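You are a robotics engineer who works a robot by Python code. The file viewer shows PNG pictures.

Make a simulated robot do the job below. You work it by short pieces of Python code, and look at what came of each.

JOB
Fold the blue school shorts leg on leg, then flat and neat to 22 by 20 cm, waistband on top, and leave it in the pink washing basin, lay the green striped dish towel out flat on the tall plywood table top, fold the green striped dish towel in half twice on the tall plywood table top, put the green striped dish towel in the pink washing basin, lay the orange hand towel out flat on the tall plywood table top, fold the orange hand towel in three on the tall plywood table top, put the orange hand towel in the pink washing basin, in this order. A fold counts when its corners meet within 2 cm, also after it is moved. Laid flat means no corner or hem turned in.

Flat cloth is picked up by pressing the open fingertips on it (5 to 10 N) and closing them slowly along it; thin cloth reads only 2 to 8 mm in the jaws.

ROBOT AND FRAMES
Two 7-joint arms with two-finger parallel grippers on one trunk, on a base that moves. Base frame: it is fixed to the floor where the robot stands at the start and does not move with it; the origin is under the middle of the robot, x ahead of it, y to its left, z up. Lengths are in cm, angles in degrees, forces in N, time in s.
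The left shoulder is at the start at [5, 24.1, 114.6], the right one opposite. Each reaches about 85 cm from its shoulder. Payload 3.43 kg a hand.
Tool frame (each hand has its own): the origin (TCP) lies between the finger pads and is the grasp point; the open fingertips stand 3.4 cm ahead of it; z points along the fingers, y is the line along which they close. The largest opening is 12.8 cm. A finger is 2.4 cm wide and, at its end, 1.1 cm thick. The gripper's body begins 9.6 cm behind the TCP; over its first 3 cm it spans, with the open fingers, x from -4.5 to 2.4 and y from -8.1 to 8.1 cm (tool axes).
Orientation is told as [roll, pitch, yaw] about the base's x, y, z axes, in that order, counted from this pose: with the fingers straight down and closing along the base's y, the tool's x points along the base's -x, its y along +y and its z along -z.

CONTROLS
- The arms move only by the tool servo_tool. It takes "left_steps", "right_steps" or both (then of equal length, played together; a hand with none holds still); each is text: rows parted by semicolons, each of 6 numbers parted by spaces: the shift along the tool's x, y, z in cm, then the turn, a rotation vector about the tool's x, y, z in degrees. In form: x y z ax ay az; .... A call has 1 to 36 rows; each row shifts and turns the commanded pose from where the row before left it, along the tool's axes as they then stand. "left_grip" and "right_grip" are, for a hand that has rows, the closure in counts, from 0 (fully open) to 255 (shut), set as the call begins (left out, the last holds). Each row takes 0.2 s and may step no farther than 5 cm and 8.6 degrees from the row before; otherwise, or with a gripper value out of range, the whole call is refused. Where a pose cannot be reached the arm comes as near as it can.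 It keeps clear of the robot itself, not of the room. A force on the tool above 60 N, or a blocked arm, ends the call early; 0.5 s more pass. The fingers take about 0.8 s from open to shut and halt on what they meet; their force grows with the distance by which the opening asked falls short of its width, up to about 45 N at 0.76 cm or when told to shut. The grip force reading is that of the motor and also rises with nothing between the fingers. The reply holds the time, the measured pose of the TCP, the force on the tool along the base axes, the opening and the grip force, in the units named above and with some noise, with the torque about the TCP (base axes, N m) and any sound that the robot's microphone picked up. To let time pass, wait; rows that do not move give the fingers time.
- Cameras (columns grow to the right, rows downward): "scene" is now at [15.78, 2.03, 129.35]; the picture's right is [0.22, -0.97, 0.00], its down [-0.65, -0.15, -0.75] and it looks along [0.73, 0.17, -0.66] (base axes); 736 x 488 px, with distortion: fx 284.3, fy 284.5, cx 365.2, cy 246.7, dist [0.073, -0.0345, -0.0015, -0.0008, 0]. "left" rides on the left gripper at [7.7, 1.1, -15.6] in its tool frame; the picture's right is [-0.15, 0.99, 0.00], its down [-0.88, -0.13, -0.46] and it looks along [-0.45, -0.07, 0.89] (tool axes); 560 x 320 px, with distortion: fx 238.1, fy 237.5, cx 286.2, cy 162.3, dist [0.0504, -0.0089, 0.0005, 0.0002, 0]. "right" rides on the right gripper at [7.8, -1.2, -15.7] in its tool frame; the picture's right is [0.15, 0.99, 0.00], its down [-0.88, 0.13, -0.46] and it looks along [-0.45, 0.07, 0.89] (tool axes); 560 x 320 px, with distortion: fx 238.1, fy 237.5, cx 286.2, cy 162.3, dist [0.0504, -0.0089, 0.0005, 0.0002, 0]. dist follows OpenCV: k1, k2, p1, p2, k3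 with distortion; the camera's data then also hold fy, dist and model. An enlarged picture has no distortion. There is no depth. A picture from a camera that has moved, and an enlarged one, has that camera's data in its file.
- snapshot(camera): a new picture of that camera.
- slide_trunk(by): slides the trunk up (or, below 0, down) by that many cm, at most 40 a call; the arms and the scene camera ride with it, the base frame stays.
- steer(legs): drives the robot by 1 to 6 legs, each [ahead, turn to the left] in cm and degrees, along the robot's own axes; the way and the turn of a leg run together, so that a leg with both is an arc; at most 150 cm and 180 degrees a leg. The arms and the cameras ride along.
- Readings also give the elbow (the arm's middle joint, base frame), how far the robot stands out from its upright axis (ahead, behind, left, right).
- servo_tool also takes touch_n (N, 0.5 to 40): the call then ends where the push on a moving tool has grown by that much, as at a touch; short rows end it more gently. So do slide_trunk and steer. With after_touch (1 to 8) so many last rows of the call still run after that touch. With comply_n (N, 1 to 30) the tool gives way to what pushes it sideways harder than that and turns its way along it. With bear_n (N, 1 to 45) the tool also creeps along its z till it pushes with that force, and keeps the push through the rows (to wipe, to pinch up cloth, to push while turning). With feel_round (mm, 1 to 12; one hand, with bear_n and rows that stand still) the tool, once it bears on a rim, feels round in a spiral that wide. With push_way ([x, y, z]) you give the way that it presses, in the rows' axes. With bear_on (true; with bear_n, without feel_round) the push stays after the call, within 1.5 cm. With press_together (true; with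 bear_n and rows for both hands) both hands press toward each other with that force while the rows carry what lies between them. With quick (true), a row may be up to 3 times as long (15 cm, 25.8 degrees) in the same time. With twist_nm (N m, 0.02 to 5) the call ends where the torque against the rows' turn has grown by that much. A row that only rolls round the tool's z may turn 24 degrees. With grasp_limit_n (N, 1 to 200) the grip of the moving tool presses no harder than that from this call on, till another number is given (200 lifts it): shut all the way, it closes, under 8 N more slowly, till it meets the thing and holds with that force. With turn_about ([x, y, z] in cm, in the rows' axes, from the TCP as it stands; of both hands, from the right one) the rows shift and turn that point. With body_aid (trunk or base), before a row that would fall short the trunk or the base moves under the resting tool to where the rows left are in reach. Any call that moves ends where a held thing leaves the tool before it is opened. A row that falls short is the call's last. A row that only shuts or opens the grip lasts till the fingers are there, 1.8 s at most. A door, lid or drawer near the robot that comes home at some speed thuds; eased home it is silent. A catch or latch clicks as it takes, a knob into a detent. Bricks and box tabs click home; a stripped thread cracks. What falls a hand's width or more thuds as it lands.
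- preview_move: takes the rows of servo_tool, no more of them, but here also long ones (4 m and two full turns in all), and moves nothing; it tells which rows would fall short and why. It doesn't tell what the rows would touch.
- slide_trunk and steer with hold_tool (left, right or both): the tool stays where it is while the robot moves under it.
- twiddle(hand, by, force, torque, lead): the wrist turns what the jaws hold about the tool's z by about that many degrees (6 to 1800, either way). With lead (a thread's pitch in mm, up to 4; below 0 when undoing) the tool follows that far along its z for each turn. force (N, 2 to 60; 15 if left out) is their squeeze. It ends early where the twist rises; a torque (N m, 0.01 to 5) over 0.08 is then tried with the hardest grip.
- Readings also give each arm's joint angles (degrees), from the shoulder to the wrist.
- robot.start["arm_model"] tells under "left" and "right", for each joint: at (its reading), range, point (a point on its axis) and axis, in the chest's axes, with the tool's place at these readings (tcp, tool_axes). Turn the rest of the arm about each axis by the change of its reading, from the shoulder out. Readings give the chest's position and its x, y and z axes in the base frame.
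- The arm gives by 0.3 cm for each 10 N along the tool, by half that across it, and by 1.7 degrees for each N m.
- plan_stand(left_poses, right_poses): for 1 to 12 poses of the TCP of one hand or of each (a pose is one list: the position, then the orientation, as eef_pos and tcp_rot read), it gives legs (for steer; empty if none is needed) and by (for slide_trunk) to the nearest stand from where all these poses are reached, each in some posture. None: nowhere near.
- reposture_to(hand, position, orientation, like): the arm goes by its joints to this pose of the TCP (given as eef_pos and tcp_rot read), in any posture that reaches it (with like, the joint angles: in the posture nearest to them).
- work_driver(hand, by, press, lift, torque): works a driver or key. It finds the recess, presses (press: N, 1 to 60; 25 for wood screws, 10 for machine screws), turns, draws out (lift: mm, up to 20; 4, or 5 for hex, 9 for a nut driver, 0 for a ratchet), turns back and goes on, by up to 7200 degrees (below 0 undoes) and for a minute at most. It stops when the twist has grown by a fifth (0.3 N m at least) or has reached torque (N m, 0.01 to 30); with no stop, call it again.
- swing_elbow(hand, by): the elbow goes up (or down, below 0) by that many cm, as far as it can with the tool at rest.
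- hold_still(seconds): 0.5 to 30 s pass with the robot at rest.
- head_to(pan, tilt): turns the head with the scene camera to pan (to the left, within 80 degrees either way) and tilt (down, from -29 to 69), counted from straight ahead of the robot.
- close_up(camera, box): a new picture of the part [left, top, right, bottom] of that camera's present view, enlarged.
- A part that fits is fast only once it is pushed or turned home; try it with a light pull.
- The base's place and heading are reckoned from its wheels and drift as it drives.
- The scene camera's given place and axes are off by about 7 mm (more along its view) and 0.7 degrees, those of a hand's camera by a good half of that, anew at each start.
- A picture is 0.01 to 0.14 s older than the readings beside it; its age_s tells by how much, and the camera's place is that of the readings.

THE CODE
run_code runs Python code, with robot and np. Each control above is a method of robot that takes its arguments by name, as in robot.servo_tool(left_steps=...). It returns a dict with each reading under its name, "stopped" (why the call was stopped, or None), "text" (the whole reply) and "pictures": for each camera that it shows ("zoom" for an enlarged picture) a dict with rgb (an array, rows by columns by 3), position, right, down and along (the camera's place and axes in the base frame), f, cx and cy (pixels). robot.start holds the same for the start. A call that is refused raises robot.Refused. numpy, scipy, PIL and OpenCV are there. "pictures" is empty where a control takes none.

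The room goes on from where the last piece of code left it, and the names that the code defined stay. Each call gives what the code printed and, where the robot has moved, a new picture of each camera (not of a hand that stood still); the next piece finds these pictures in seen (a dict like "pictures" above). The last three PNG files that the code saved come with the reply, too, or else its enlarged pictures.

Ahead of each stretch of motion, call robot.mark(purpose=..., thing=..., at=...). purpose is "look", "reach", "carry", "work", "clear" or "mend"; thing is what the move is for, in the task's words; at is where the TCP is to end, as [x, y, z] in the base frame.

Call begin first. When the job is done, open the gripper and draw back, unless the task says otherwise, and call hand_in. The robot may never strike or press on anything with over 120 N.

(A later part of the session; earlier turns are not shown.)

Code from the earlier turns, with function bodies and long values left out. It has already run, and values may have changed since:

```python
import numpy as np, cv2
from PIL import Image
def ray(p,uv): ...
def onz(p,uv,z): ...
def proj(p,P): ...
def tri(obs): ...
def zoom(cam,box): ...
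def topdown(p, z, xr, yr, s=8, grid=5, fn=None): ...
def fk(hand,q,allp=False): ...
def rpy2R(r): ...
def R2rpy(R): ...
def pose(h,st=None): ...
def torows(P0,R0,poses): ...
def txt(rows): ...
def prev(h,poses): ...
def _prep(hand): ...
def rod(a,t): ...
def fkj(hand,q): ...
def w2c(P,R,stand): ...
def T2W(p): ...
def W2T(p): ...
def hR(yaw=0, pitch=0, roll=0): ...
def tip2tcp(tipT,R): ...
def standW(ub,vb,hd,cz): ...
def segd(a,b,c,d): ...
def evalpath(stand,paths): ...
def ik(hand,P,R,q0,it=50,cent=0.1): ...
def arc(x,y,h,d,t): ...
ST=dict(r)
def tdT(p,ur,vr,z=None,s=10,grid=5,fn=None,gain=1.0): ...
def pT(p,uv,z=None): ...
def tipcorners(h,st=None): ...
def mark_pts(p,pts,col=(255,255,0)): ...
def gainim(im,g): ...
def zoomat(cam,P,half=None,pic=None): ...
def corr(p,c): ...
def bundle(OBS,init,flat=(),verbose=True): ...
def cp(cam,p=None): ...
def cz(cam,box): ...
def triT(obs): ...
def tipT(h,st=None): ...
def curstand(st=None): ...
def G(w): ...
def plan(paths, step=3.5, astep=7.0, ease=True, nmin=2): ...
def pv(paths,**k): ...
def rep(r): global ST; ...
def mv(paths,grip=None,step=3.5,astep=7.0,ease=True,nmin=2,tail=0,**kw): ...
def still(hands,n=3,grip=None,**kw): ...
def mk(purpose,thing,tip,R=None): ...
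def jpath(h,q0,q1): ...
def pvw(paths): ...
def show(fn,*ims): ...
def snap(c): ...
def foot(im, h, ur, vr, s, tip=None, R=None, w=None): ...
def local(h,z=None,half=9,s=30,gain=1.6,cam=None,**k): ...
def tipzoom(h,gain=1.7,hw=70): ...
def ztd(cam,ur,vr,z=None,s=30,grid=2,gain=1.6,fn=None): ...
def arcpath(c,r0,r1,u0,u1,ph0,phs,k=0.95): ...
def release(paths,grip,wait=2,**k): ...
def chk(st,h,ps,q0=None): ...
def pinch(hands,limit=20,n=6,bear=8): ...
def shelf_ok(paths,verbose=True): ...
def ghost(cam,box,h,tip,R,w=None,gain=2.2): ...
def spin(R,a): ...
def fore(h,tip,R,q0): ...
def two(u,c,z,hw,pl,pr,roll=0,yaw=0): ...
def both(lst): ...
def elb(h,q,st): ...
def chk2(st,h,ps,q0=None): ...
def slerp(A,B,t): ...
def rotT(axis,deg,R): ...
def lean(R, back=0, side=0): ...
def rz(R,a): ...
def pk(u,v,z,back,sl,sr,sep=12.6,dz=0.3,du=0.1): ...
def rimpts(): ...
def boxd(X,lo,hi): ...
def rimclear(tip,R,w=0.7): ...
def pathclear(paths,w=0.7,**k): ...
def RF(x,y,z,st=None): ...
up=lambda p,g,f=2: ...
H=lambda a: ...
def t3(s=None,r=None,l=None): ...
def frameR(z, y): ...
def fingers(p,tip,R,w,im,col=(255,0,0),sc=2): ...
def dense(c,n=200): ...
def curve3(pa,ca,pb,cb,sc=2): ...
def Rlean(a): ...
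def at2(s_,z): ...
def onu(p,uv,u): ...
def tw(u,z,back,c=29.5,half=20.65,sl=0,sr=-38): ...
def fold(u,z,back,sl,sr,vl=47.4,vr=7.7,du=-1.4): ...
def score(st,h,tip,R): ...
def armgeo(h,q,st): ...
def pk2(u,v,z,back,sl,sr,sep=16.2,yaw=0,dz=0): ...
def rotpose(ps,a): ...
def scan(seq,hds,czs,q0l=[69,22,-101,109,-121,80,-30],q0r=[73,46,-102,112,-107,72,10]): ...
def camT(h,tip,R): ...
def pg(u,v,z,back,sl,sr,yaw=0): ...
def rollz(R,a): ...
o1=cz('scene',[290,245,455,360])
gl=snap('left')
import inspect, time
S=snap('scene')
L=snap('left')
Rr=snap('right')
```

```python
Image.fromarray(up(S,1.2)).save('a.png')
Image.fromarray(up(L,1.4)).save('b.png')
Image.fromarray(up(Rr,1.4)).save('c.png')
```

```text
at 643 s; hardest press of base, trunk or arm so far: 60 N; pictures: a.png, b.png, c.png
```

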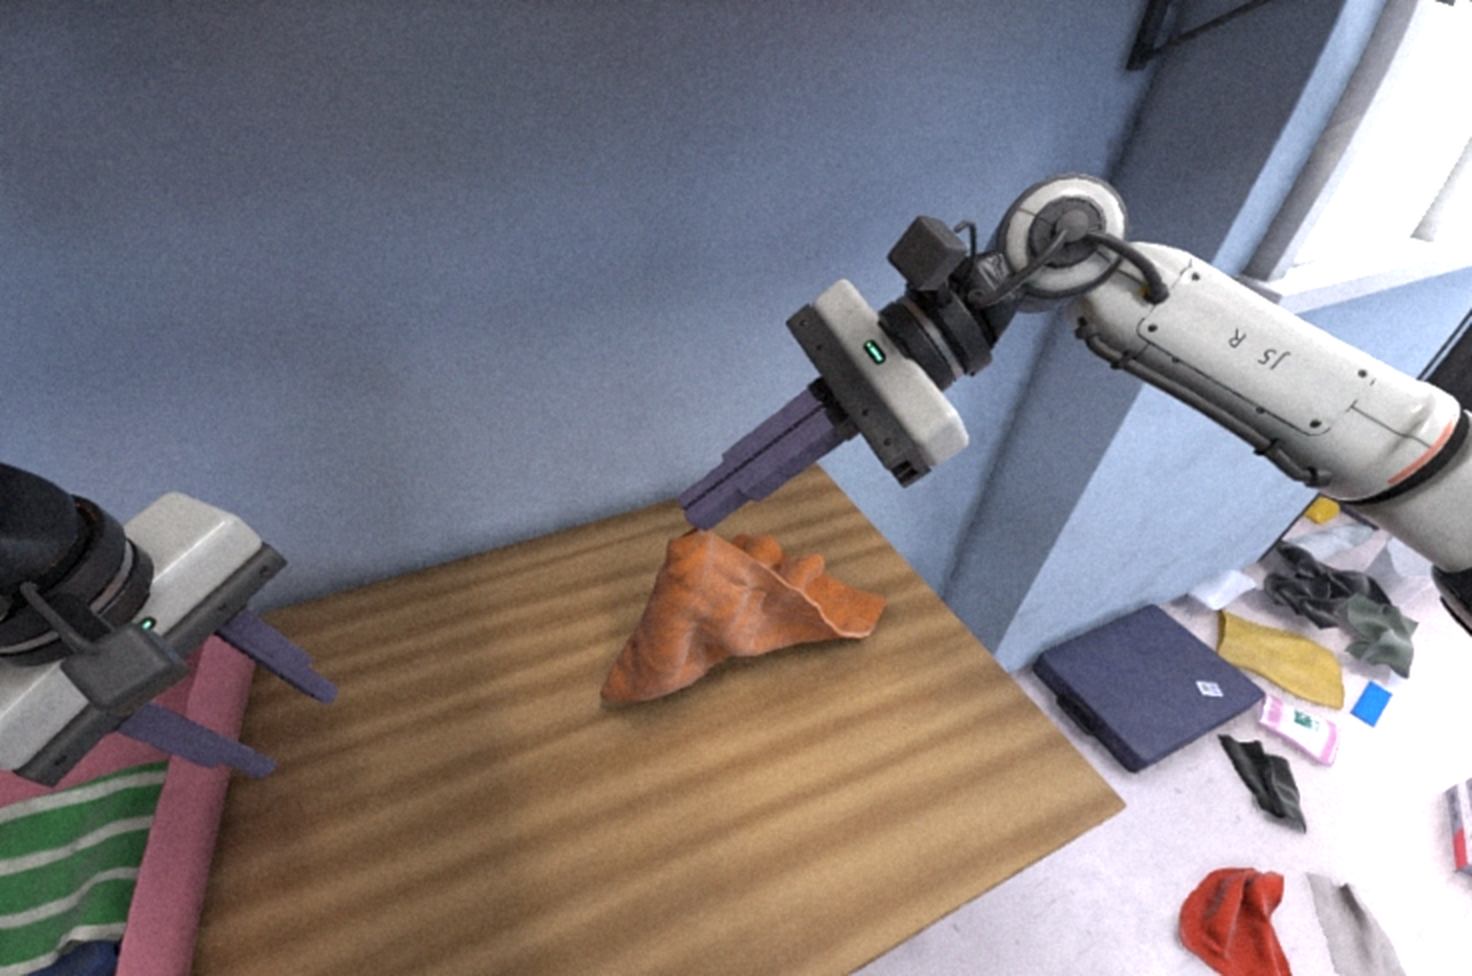

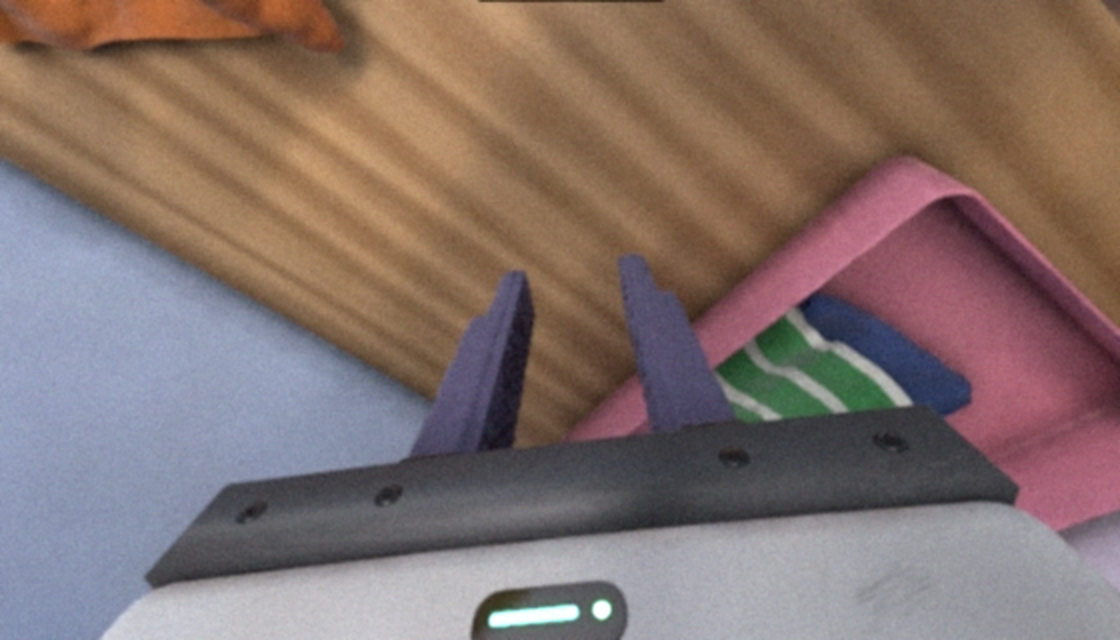

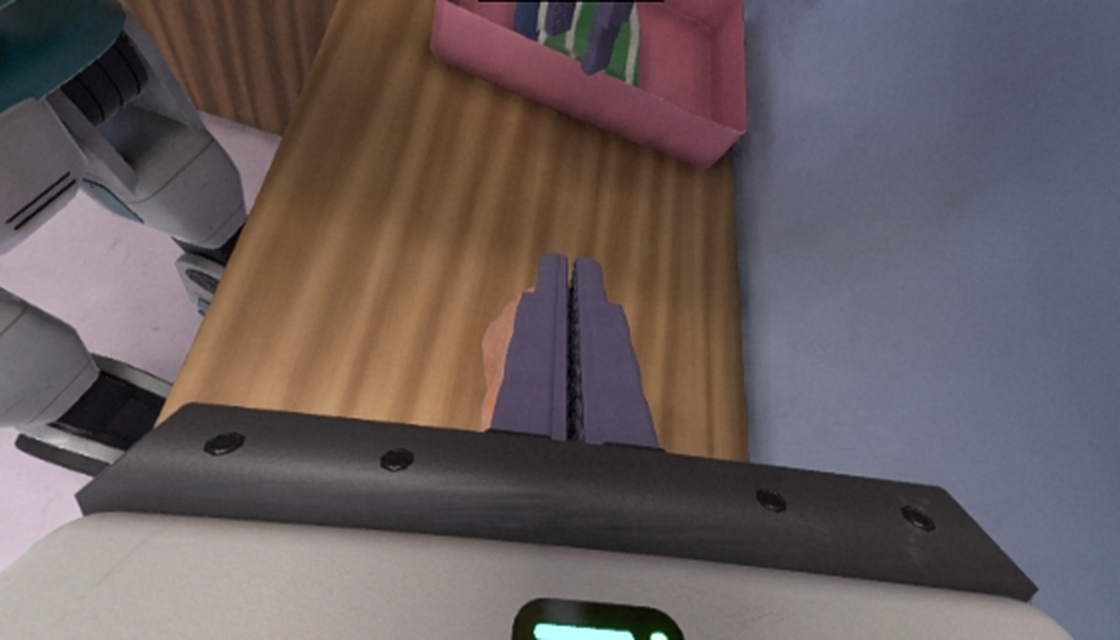

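```python
Z=cz('scene',[285,235,460,365]);Image.fromarray(gainim(Z['rgb'],1.4)).save('a.png');print(Z['rgb'].shape)
Z2=cz('scene',[320,235,395,295]);Image.fromarray(gainim(Z2['rgb'],1.4)).save('b.png')
ZL=cz('left',[0,0,190,70]);Image.fromarray(gainim(ZL['rgb'],1.6)).save('c.png');print(ZL['rgb'].shape)
```

```text
(486, 736, 3)
(318, 560, 3)
at 643 s; hardest press of base, trunk or arm so far: 60 N; pictures: a.png, b.png, c.png
```

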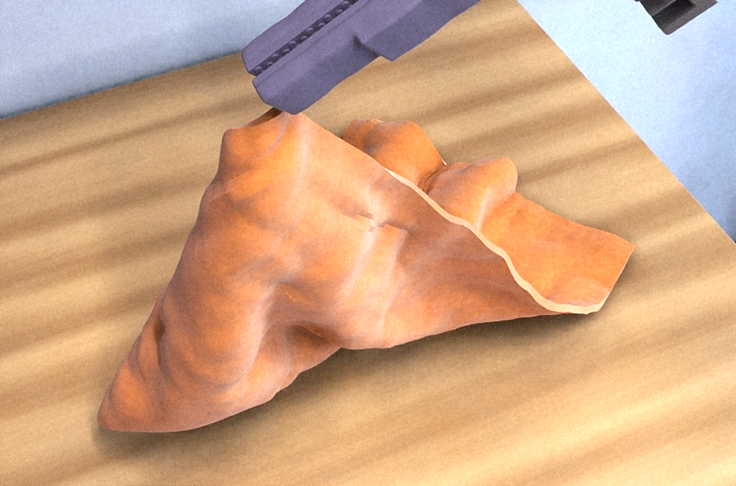

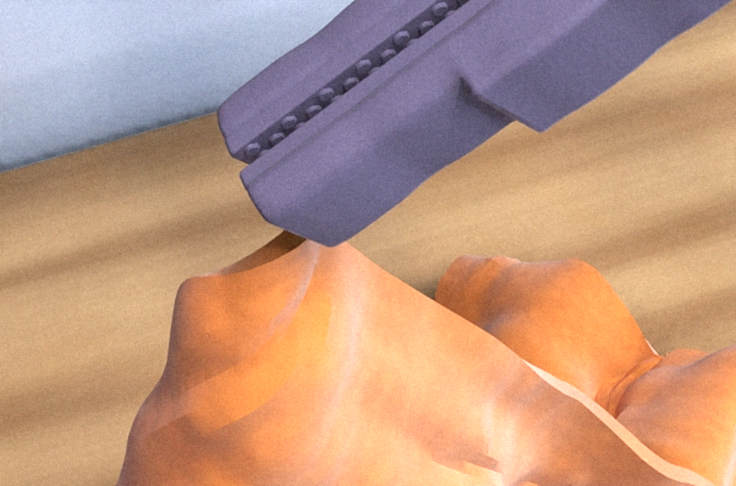

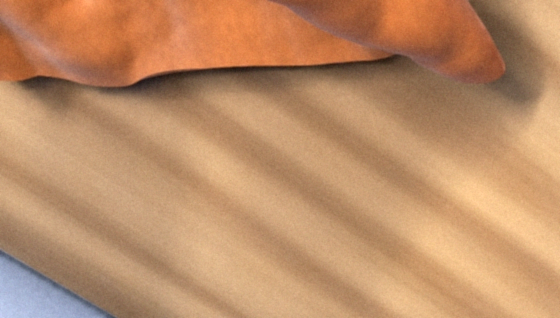

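```python
print(triT([(Z,(100,424)),(ZL,(503,74))]))
for nm,px,zs in [('corner R',(633,246),(76.2,78,80)),('curl',(596,312),(76.2,78,80)),('bump1',(515,165),(78,80,82)),('bump2',(400,120),(78,80,82)),('near edge',(385,347),(76.2,80,84)),('near2',(300,375),(76.2,80,84))]:
    print(nm,[pT(Z,px,z)[0] for z in zs])
for px in [(0,80),(100,86),(135,80),(250,66),(390,58)]:
    print(px,pT(ZL,px,76.2)[0])
print(tipT('right'),tipT('left'),W2T(S['position']), curstand())
```

```text
(array([83.88, 22.86, 78.28]), array([0.03, 0.03]))
corner R [array([ 83.35, -14.46,  76.2 ]), array([ 82.31, -13.32,  78.  ]), array([ 81.16, -12.04,  80.  ])]
curl [array([79.83, -9.  , 76.2 ]), array([78.9 , -8.02, 78.  ]), array([77.87, -6.93, 80.  ])]
bump1 [array([91.87, -9.82, 78.  ]), array([90.39, -8.67, 80.  ]), array([88.91, -7.52, 82.  ])]
bump2 [array([99.32, -4.21, 78.  ]), array([97.59, -3.25, 80.  ]), array([95.85, -2.29, 82.  ])]
near edge [array([83.05,  4.86, 76.2 ]), array([80.88,  6.05, 80.  ]), array([78.6,  7.3, 84. ])]
near2 [array([83.38, 10.59, 76.2 ]), array([81.2 , 11.41, 80.  ]), array([78.89, 12.28, 84.  ])]
(0, 80) [101.74  -1.35  76.2 ]
(100, 86) [98.48  3.66 76.2 ]
(135, 80) [96.93  5.35 76.2 ]
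(250, 66) [92.32 10.7  76.2 ]
(390, 58) [87.46 16.91 76.2 ]
[ 77.02  14.06 108.08] [79.17 42.96 97.1 ] [ 48.98949622  23.58957509 135.97068822] (28.83, 33.45, np.float64(-6.984307111743291), 120.82)
at 643 s; hardest press of base, trunk or arm so far: 60 N; pictures: none, as the robot has not moved
```

```python
Za=cz('scene',[285,300,375,360]);Zb=cz('scene',[375,265,455,325]);Zc=cz('left',[95,0,190,50])
Image.fromarray(gainim(Za['rgb'],1.2)).save('a.png');Image.fromarray(gainim(Zb['rgb'],1.2)).save('b.png');Image.fromarray(gainim(Zc['rgb'],1.4)).save('c.png')
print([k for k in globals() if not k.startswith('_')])
print(ST['text'])
```

```text
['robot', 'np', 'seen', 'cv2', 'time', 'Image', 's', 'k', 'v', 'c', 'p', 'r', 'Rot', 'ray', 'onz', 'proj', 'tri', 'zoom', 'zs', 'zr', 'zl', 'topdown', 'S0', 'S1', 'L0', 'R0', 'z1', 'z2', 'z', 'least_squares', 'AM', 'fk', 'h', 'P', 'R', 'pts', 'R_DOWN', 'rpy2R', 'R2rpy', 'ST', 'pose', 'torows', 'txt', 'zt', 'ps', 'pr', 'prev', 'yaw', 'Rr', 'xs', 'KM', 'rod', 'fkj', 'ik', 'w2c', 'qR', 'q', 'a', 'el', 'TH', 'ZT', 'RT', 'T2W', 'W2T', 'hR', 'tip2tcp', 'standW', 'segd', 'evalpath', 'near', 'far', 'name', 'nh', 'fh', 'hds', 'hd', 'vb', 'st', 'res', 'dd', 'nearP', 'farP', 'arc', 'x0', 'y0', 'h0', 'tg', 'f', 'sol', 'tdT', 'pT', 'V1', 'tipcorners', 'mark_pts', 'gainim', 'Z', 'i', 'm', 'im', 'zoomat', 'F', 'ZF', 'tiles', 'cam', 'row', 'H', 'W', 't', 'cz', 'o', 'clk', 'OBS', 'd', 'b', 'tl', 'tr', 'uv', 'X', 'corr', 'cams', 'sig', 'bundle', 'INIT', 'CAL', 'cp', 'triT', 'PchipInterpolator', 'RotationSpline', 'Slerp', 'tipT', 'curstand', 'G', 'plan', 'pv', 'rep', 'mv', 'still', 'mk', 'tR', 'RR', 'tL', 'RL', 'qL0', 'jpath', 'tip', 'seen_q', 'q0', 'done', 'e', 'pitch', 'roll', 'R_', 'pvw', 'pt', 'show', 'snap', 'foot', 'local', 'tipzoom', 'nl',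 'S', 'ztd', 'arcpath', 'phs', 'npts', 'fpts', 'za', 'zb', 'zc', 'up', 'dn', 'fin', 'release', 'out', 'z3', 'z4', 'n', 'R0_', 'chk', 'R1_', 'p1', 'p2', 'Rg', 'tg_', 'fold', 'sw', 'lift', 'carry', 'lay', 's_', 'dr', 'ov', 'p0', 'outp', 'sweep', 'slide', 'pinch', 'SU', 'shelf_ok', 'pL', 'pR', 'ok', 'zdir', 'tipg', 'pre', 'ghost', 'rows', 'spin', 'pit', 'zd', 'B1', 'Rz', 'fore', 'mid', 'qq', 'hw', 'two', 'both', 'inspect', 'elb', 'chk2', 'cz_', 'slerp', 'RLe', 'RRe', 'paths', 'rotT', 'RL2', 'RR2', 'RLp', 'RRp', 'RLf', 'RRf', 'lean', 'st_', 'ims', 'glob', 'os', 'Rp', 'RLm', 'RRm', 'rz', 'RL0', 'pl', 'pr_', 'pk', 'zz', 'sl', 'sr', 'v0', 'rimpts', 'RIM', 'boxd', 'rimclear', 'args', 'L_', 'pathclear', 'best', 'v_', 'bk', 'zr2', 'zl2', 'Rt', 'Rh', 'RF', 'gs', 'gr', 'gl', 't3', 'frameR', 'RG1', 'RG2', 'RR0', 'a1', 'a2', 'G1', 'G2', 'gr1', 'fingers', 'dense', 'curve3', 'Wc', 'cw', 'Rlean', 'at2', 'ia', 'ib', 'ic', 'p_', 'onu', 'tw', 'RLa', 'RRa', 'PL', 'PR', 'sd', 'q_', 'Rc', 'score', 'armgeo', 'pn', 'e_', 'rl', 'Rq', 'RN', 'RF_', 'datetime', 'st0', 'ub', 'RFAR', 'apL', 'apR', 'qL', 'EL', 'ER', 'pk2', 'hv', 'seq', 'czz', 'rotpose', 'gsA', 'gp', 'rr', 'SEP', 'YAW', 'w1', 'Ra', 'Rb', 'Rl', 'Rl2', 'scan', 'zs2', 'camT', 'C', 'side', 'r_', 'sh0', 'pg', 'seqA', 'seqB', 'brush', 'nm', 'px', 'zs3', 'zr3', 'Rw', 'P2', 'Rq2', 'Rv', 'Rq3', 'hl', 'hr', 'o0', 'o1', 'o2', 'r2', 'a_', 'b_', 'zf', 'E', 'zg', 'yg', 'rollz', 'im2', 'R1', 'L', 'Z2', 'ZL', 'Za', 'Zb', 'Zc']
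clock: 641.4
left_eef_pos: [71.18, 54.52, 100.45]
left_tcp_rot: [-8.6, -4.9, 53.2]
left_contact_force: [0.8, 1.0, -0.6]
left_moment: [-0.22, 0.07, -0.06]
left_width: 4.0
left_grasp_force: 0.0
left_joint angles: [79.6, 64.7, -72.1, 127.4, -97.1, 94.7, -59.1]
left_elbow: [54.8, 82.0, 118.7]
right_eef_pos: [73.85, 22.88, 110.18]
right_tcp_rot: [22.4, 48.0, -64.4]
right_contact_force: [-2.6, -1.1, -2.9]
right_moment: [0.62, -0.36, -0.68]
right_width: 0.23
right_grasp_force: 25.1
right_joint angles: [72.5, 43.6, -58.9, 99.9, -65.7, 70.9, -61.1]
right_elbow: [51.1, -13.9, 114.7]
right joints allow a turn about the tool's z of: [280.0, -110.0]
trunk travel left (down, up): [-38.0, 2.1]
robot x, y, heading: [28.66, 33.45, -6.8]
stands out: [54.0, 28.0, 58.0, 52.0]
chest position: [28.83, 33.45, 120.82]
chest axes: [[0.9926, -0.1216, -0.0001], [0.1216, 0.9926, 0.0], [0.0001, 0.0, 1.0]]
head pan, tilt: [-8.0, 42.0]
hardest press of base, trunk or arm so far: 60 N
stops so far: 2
at 643 s; hardest press of base, trunk or arm so far: 60 N; pictures: a.png, b.png, c.png
```

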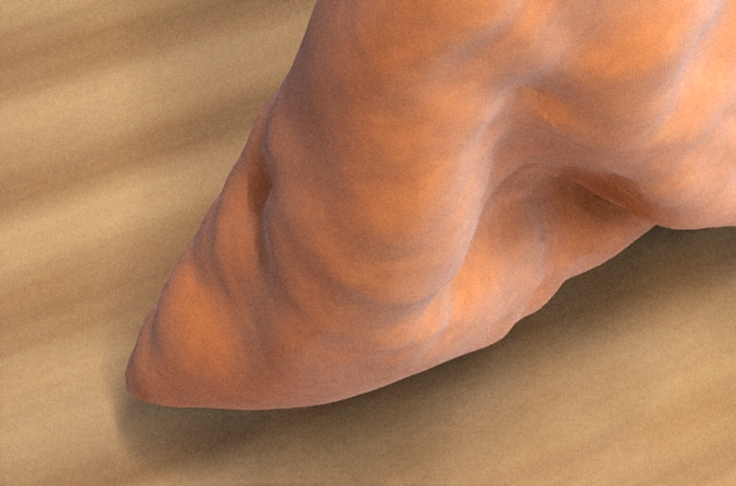

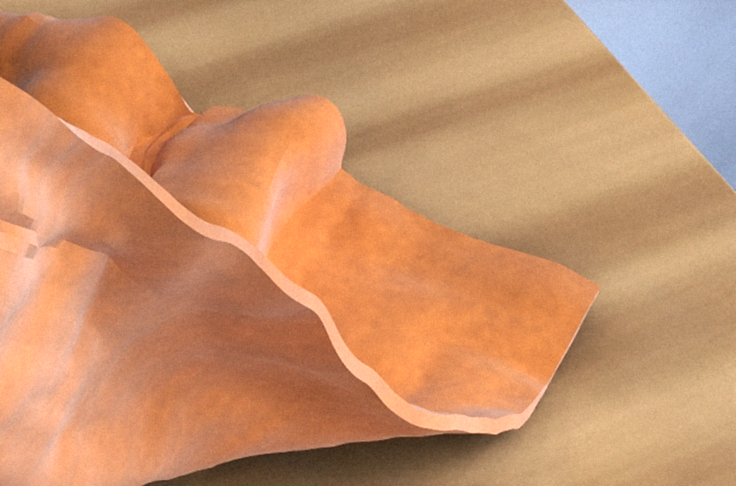

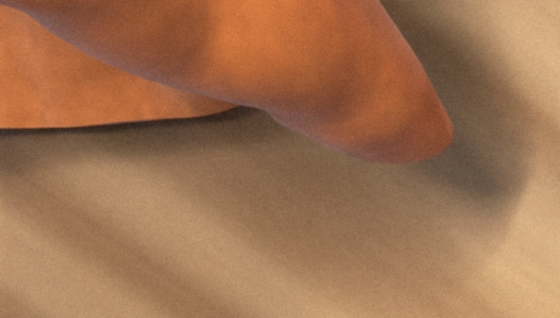

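```python
Rset=rz(lean(hR(-90),22,-25),18)
Rcur=pose('right')[1]
pA={'right':[((72.5,19.5,94),slerp(Rcur,Rset,0.55)),((69,25.5,82.5),Rset),((65.5,29.5,78.4),Rset)]}
print(pv(pA,step=3.0))
chk2(curstand(),'right',pA['right']+[((66,24,88),Rset),((80,-11,88),rz(lean(hR(-90),5,-10),20))])
print(proj(L,T2W([66,29,76])),proj(S,T2W([66,29,76])))
print(camT('left',tipT('left'),pose('left')[1]))
```

```text
13 rows: every row is in reach
   r [72.5 19.5 94. ] err 0.0/0.0 [ 66  41 -73 114 -90  59 -57] elbow [ 48. -20. 111.] wrist [ 68.   2. 114.]
   r [69.  25.5 82.5] err 0.0/0.0 [  59   30  -88  114 -119   56  -44] elbow [ 51. -15. 107.] wrist [ 64.  12. 105.]
   r [65.5 29.5 78.4] err 0.0/0.0 [  53   24  -92  114 -132   56  -37] elbow [ 51. -13. 103.] wrist [ 60.  16. 101.]
   r [66 24 88] err 0.0/0.0 [  64   35  -85  126 -116   61  -39] elbow [ 51. -18. 109.] wrist [ 61.  10. 111.]
   r [ 80 -11  88] err 0.0/0.0 [ 82  42 -88  71 -84  81 -99] elbow [ 50. -21. 117.] wrist [ 79. -16. 114.]
[[278.79669087 -87.91465405]] [[292.6012468  460.31952572]]
[ 69.8  39.3 115. ]
at 643 s; hardest press of base, trunk or arm so far: 60 N; pictures: scene
```

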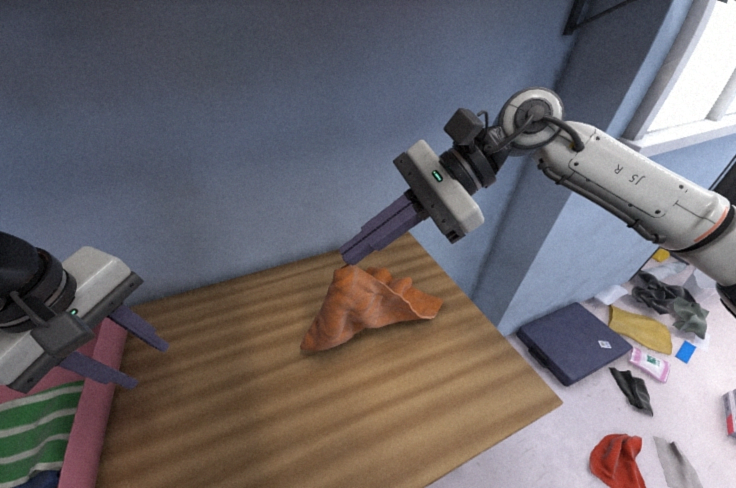

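```python
mk('work','orange hand towel',(65.5,29.5,78.4),Rset)
r=mv(pA,step=3.0)
r=robot.head_to(pan=-8,tilt=54);rep(r)
S=snap('scene');Image.fromarray(up(S,1.2)).save('a.png')
Image.fromarray(tipzoom('right',hw=90)).save('b.png')
```

```text
t=645.7 stop=None
  L tip [79.16 42.97 97.1 ] w=4.00 gf=0.2 F=[ 1.   0.6 -0.3] q=[ 79  65 -72 128 -97  95 -59]
  R tip [65.53 29.37 78.31] w=0.23 gf=25.1 F=[-1.9 -1.9  0.2] q=[  50   25  -89  114 -132   57  -39]
  * right joints allow a turn about the tool's z of: [200.0, -210.0]
  * hardest press of base, trunk or arm so far: 60 N
  * stops so far: 2
t=646.8 stop=None
  L tip [79.16 42.98 97.1 ] w=4.00 gf=0.1 F=[ 0.9  0.5 -0.4] q=[ 79  65 -72 128 -97  95 -59]
  R tip [65.58 29.4  78.3 ] w=0.23 gf=24.8 F=[-1.2 -1.2 -0.2] q=[  50   25  -89  114 -132   57  -39]
  * hardest press of base, trunk or arm so far: 60 N
  * stops so far: 2
at 647 s; hardest press of base, trunk or arm so far: 60 N; pictures: scene, right, a.png, b.png
```

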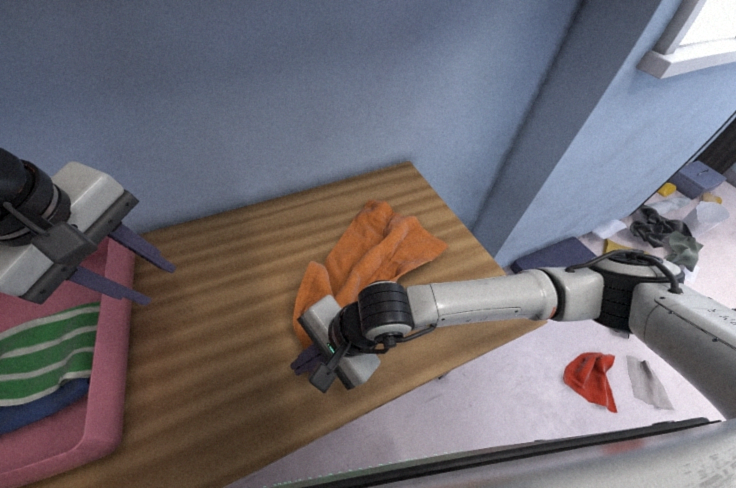

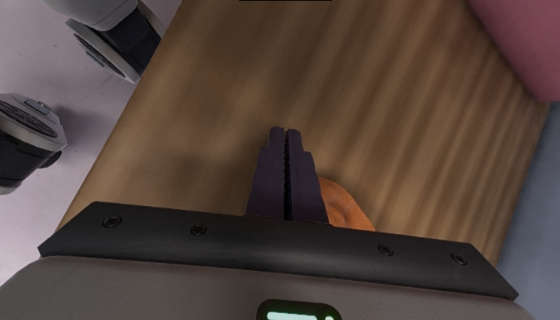

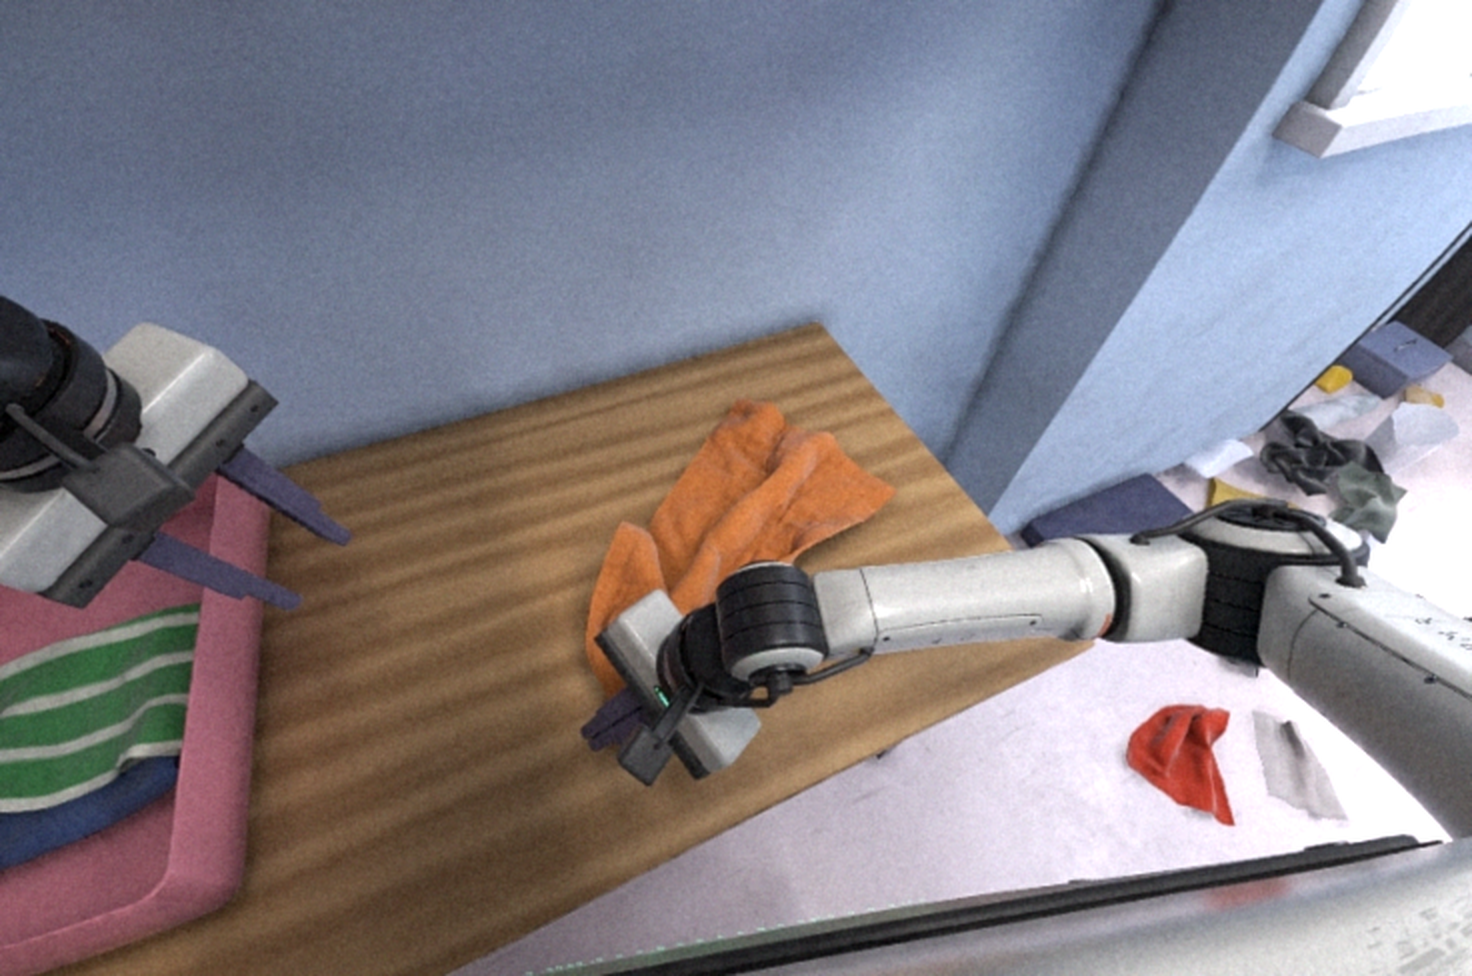

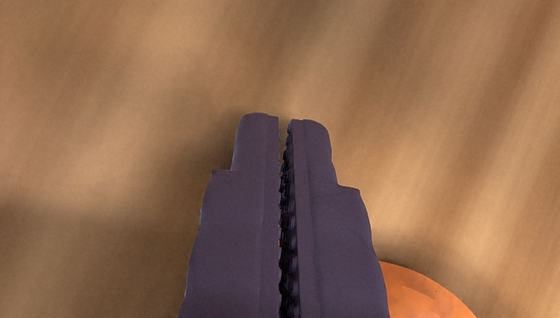

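```python
Z=cz('scene',[270,190,460,400]);Image.fromarray(gainim(Z['rgb'],1.3)).save('a.png')
Z2=cz('scene',[275,315,345,385]);Image.fromarray(gainim(Z2['rgb'],1.5)).save('b.png')
print(pT(S,(447,246),76.2),pT(S,(312,261),77),pT(S,(294,320),77))
```

```text
[[ 79.   -12.96  76.2 ]] [[87.8  19.86 77.  ]] [[75.14 27.72 77.  ]]
at 647 s; hardest press of base, trunk or arm so far: 60 N; pictures: a.png, b.png
```

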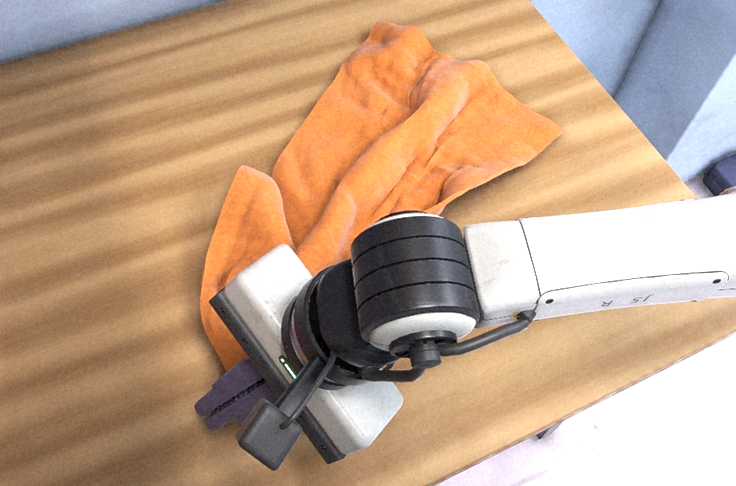

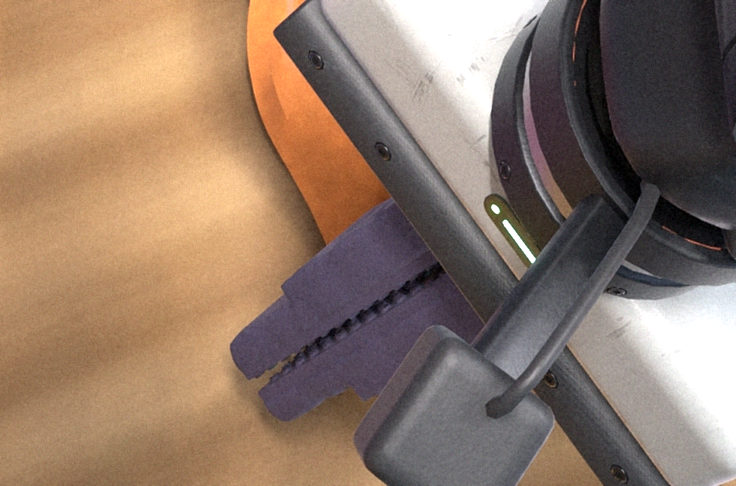

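```python
RB=rz(lean(hR(-90),4,-3),10)
pB={'right':[((64.8,30.3,80.5),Rset),((66,24,88),Rset),((73,2,90),slerp(Rset,RB,0.7)),((78.5,-11.5,84),RB)]}
print(pv(pB,step=4))
chk2(curstand(),'right',pB['right']+[((79,-11.5,76),RB)])
mk('reach','orange hand towel',(78.5,-11.5,84),RB)
r=release(pB,{'right':3.6},wait=3,step=4)
S=snap('scene');Z=cz('scene',[260,180,470,400]);Image.fromarray(gainim(Z['rgb'],1.3)).save('a.png')
Image.fromarray(tipzoom('right',hw=110)).save('b.png')
```

```text
14 rows: every row is in reach
   r [64.8 30.3 80.5] err 0.0/0.0 [  53   24  -91  117 -132   59  -34] elbow [ 52. -12. 103.] wrist [ 60.  17. 103.]
   r [66 24 88] err 0.0/0.0 [  64   35  -85  126 -116   61  -39] elbow [ 50. -18. 109.] wrist [ 61.  10. 111.]
   r [73  2 90] err 0.0/0.0 [ 80  48 -86 108 -94  76 -60] elbow [ 47. -23. 117.] wrist [ 70.  -3. 116.]
   r [ 78.5 -11.5  84. ] err 0.0/0.0 [ 78  45 -90  80 -94  76 -80] elbow [ 49. -22. 116.] wrist [ 77. -13. 111.]
   r [ 79.  -11.5  76. ] err 0.0/0.0 [ 70  40 -91  71 -98  68 -84] elbow [ 50. -20. 112.] wrist [ 77. -13. 103.]
t=651.1 stop=None
  L tip [79.16 42.97 97.1 ] w=4.00 gf=0.0 F=[ 0.   0.3 -0.5] q=[ 79  65 -72 128 -97  94 -59]
  R tip [ 78.56 -11.51  84.11] w=3.62 gf=0.1 F=[-1.3 -1.3  1.3] q=[  72   44  -80   80 -100   81  -81]
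  * right joints allow a turn about the tool's z of: [250.0, -90.0]
  * hardest press of base, trunk or arm so far: 60 N
  * stops so far: 2
at 651 s; hardest press of base, trunk or arm so far: 60 N; pictures: scene, right, a.png, b.png
```

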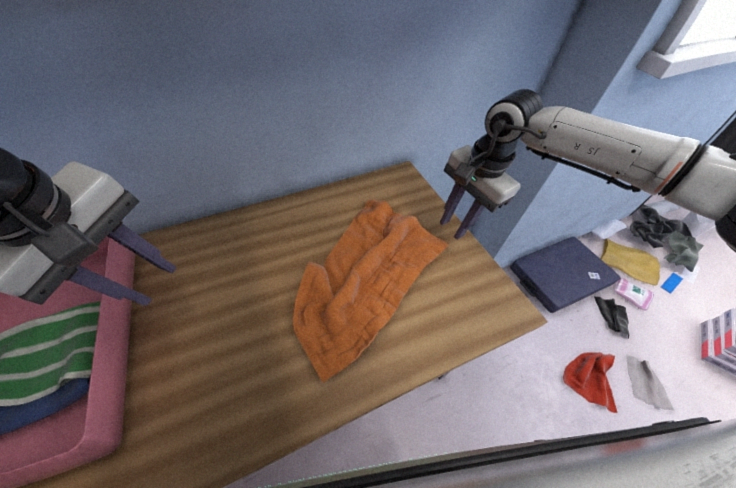

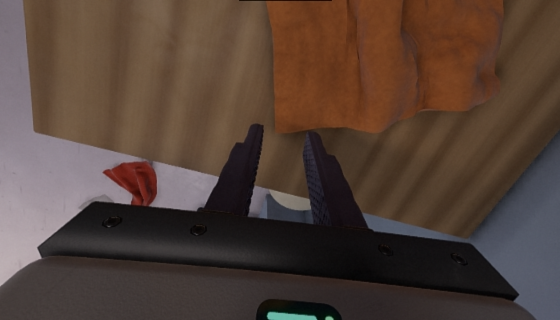

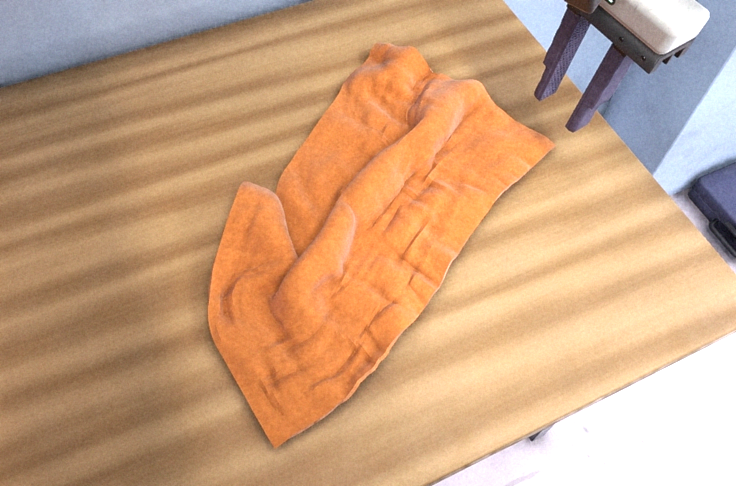

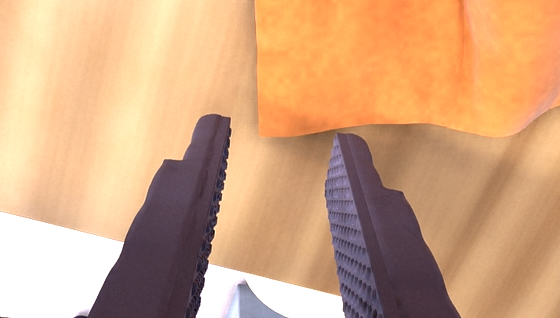

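```python
Rr=snap('right');ZR=cz('right',[220,40,380,150])
Image.fromarray(ztd('scene',(58,104),(-20,34),s=18,gain=1.3)).save('a.png')
Image.fromarray(local('right',half=8,s=40,gain=1.5)).save('b.png')
print(pT(Z,(276,446),76.2),pT(Z,(555,146),76.2),pT(Rr,(276,133.5),76.2),triT([(Z,(555,146)),(Rr,(276,133.5))]))
for px in [(300,430),(330,412),(255,410),(235,380)]:print(px,pT(Z,px,76.2))
```

```text
[[61.75 25.92 76.2 ]] [[ 78.91 -13.51  76.2 ]] [[ 78.75 -13.39  76.2 ]] (array([ 78.71, -13.28,  76.57]), array([0.01, 0.01]))
(300, 430) [[62.12 23.64 76.2 ]]
(330, 412) [[62.44 20.75 76.2 ]]
(255, 410) [[65.23 26.65 76.2 ]]
(235, 380) [[68.39 27.49 76.2 ]]
at 651 s; hardest press of base, trunk or arm so far: 60 N; pictures: a.png, b.png
```

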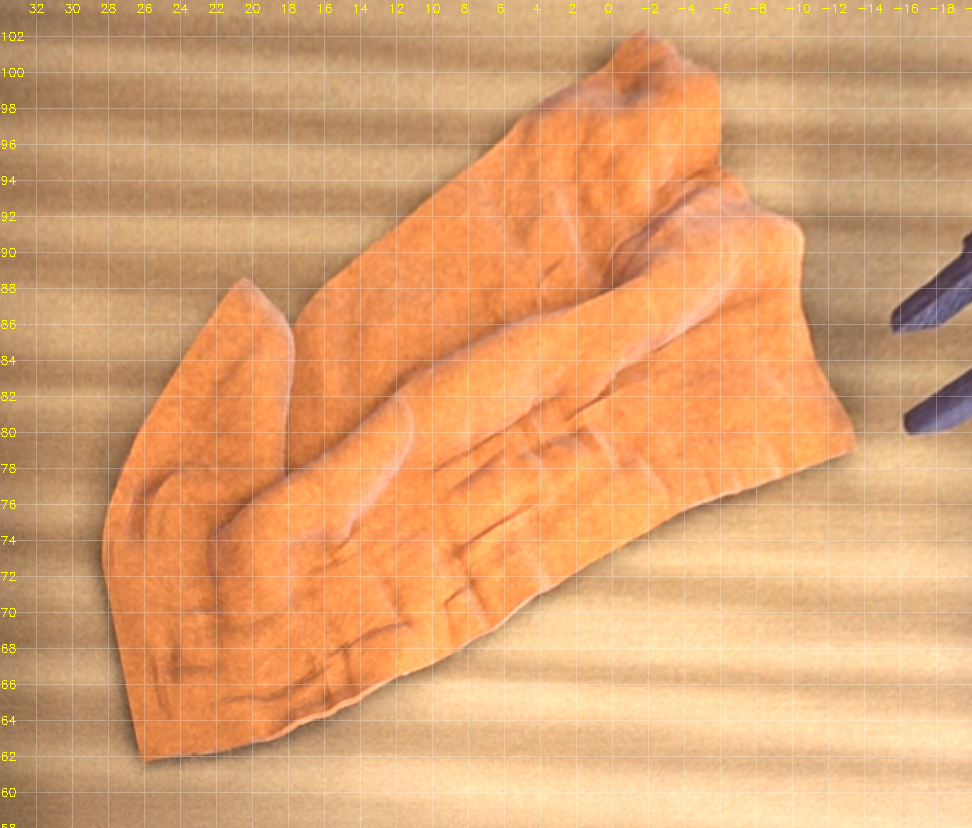

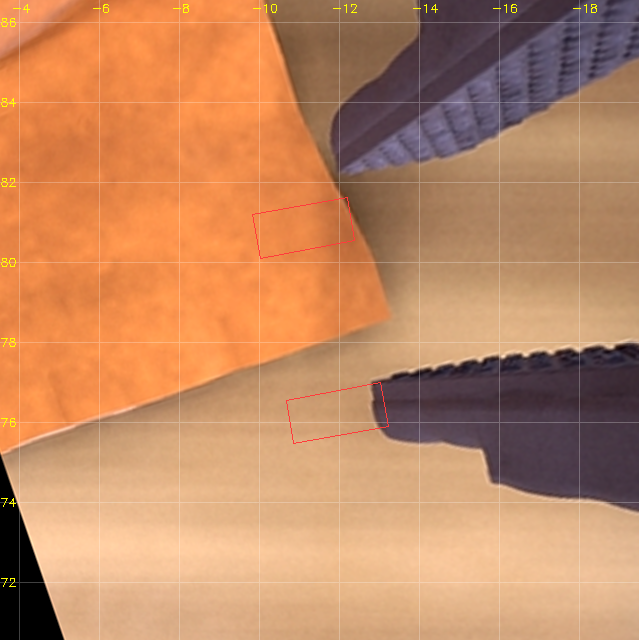

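```python
RA=rz(lean(hR(90),5,0),9);RB=rz(lean(hR(-90),5,0),19)
gA=np.array([63.0,24.5,76.2]);gB=np.array([79.1,-11.45,76.2])
pp={'left':[((70,33,90),slerp(pose('left')[1],RA,0.6)),(gA+[0,0.3,3.5],RA)],'right':[(gB+[0,0,6],RB),(gB+[0,0,3.5],RB)]}
print(pv(pp))
print(pv({'left':pp['left']+[(gA,RA),(gA+[0,0,20],RA)]}))
chk2(curstand(),'left',pp['left']+[(gA,RA)])
```

```text
10 rows: every row is in reach
26 rows: every row is in reach
   l [70 33 90] err 0.0/0.0 [  89   41  -99  133 -104   86    5] elbow [ 74.  62. 120.] wrist [ 67.  33. 117.]
   l [63.  24.8 79.7] err 0.0/0.0 [  77   17 -108  121 -116   81   43] elbow [ 75.  50. 114.] wrist [ 61.  24. 107.]
   l [63.  24.5 76.2] err 0.0/0.0 [  73   17 -110  116 -121   79   42] elbow [ 74.  50. 111.] wrist [ 61.  24. 103.]
at 651 s; hardest press of base, trunk or arm so far: 60 N; pictures: scene
```

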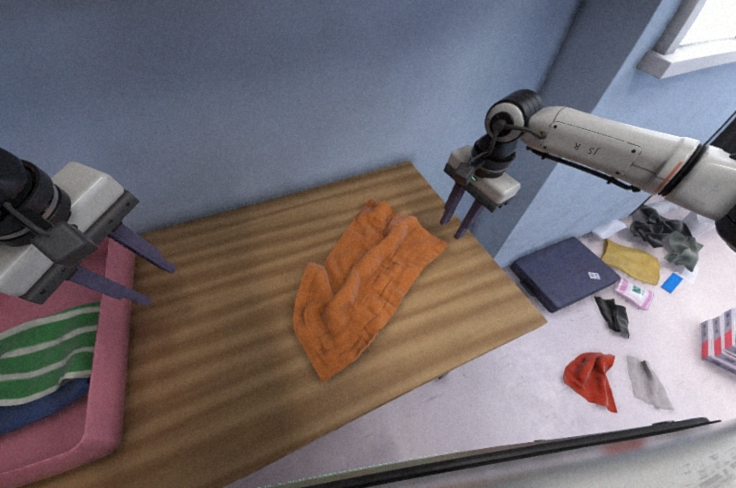

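```python
print(shelf_ok(pp))
mk('reach','orange hand towel',gA,RA)
r=mv(pp,grip={'left':3.2,'right':3.2})
show('a.png',local('left',half=6,s=45,gain=1.5),local('right',half=6,s=45,gain=1.5))
```

```text
highest point under the shelf: 128.2
True
t=653.8 stop=None
  L tip [63.01 24.81 79.68] w=3.20 gf=0.0 F=[-0.5  1.2  0.4] q=[  57   20  -90  121 -127   98   32]
  R tip [ 79.08 -11.42  79.72] w=3.23 gf=0.0 F=[-0.9 -2.8  0.1] q=[  69   42  -82   78 -104   75  -88]
  * left joints allow a turn about the tool's z of: [220.0, -150.0]
  * right joints allow a turn about the tool's z of: [290.0, -80.0]
  * hardest press of base, trunk or arm so far: 60 N
  * stops so far: 2
at 654 s; hardest press of base, trunk or arm so far: 60 N; pictures: scene, right, left, a.png
```

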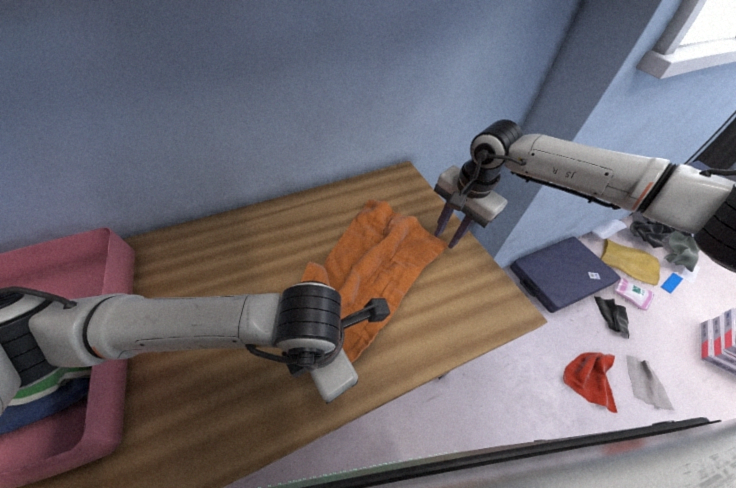

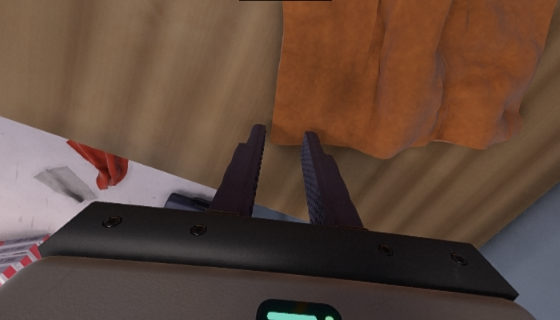

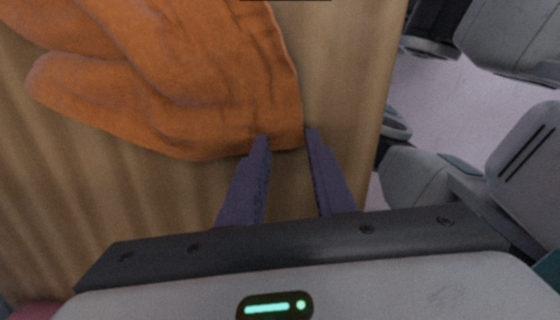

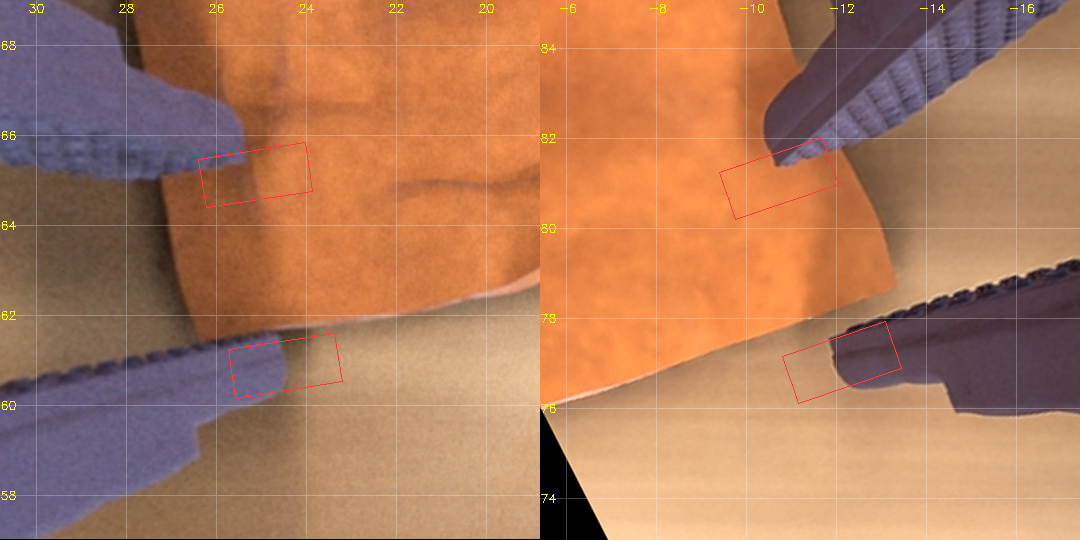

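```python
def pinch2(dirs,w0,limit=25,bear=9):
    # dirs: {hand:+1/-1} tool-y direction of the inner finger, which is to stay where it is
    hs=list(dirs)
    still(hs,n=3,bear_n=bear)
    n=int(round((w0-0.35)/2/0.135));a={}
    for h in hs:
        rows=np.zeros((n+3,6));rows[1:n+1,1]=dirs[h]*0.135
        a[h+'_steps']=txt(rows);a[h+'_grip']=255
    rep(robot.servo_tool(**a,bear_n=bear,grasp_limit_n=7.5))
    return still(hs,n=2,grip={h:0 for h in hs},grasp_limit_n=limit)
mk('reach','orange hand towel',gA,RA)
r=mv({'left':[((62.8,24.75,75.8),RA)],'right':[((79.03,-11.45,75.8),RB)]},step=0.8,touch_n=6)
r=pinch2({'left':-1,'right':1},3.2)
show('a.png',tipzoom('left',1.4),tipzoom('right',1.4))
```

```text
t=656.1 stop=stopped in row 6 (right hand): the force on the tool changed by as much as was asked; the commanded pose now lies on the row's line, as far along as the tool got
  L tip [62.84 24.76 76.29] w=3.20 gf=0.0 F=[-0.5 -0.1  1.3] q=[  54   20  -93  117 -131   94   32]
  R tip [ 79.05 -11.48  76.28] w=3.20 gf=0.1 F=[ 0.  -3.   3.9] q=[  66   40  -83   74 -106   71  -90]
  * left joints allow a turn about the tool's z of: [230.0, -170.0]
  * right joints allow a turn about the tool's z of: [270.0, -80.0]
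  * hardest press of base, trunk or arm so far: 60 N
  * stops so far: 2
  * stopped in row 6 (right hand): the force on the tool changed by as much as was asked; the commanded pose now lies on the row's line, as far along as the tool got
t=656.8 stop=None
  L tip [62.83 24.75 76.25] w=3.20 gf=0.0 F=[ 0.5  2.4 10.3] q=[  54   20  -93  117 -131   94   31]
  R tip [ 79.05 -11.47  76.24] w=3.23 gf=0.2 F=[-1.  -4.1  8.7] q=[  66   40  -83   74 -106   71  -90]
  * left joints allow a turn about the tool's z of: [230.0, -170.0]
  * right joints allow a turn about the tool's z of: [270.0, -80.0]
  * hardest press of base, trunk or arm so far: 60 N
  * stops so far: 2
t=662.0 stop=None
  L tip [64.21 24.92 76.31] w=0.35 gf=9.1 F=[-4.6  1.8  8.7] q=[  55   22  -92  116 -130   93   29]
  R tip [ 80.45 -10.95  76.28] w=0.33 gf=9.7 F=[-5.2 -2.4  8.4] q=[  66   37  -83   70 -105   71  -91]
  * left joints allow a turn about the tool's z of: [220.0, -170.0]
  * right joints allow a turn about the tool's z of: [270.0, -80.0]
  * hardest press of base, trunk or arm so far: 60 N
  * stops so far: 2
t=662.8 stop=None
  L tip [64.26 24.94 76.32] w=0.30 gf=24.9 F=[-3.9  0.5  6.4] q=[  55   22  -92  116 -130   93   29]
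  R tip [ 80.53 -10.93  76.29] w=0.30 gf=24.7 F=[-4.4 -3.5  6.8] q=[  66   38  -83   70 -105   71  -91]
  * left joints allow a turn about the tool's z of: [220.0, -170.0]
  * right joints allow a turn about the tool's z of: [270.0, -80.0]
  * hardest press of base, trunk or arm so far: 60 N
  * stops so far: 2
at 663 s; hardest press of base, trunk or arm so far: 60 N; pictures: scene, right, left, a.png
```

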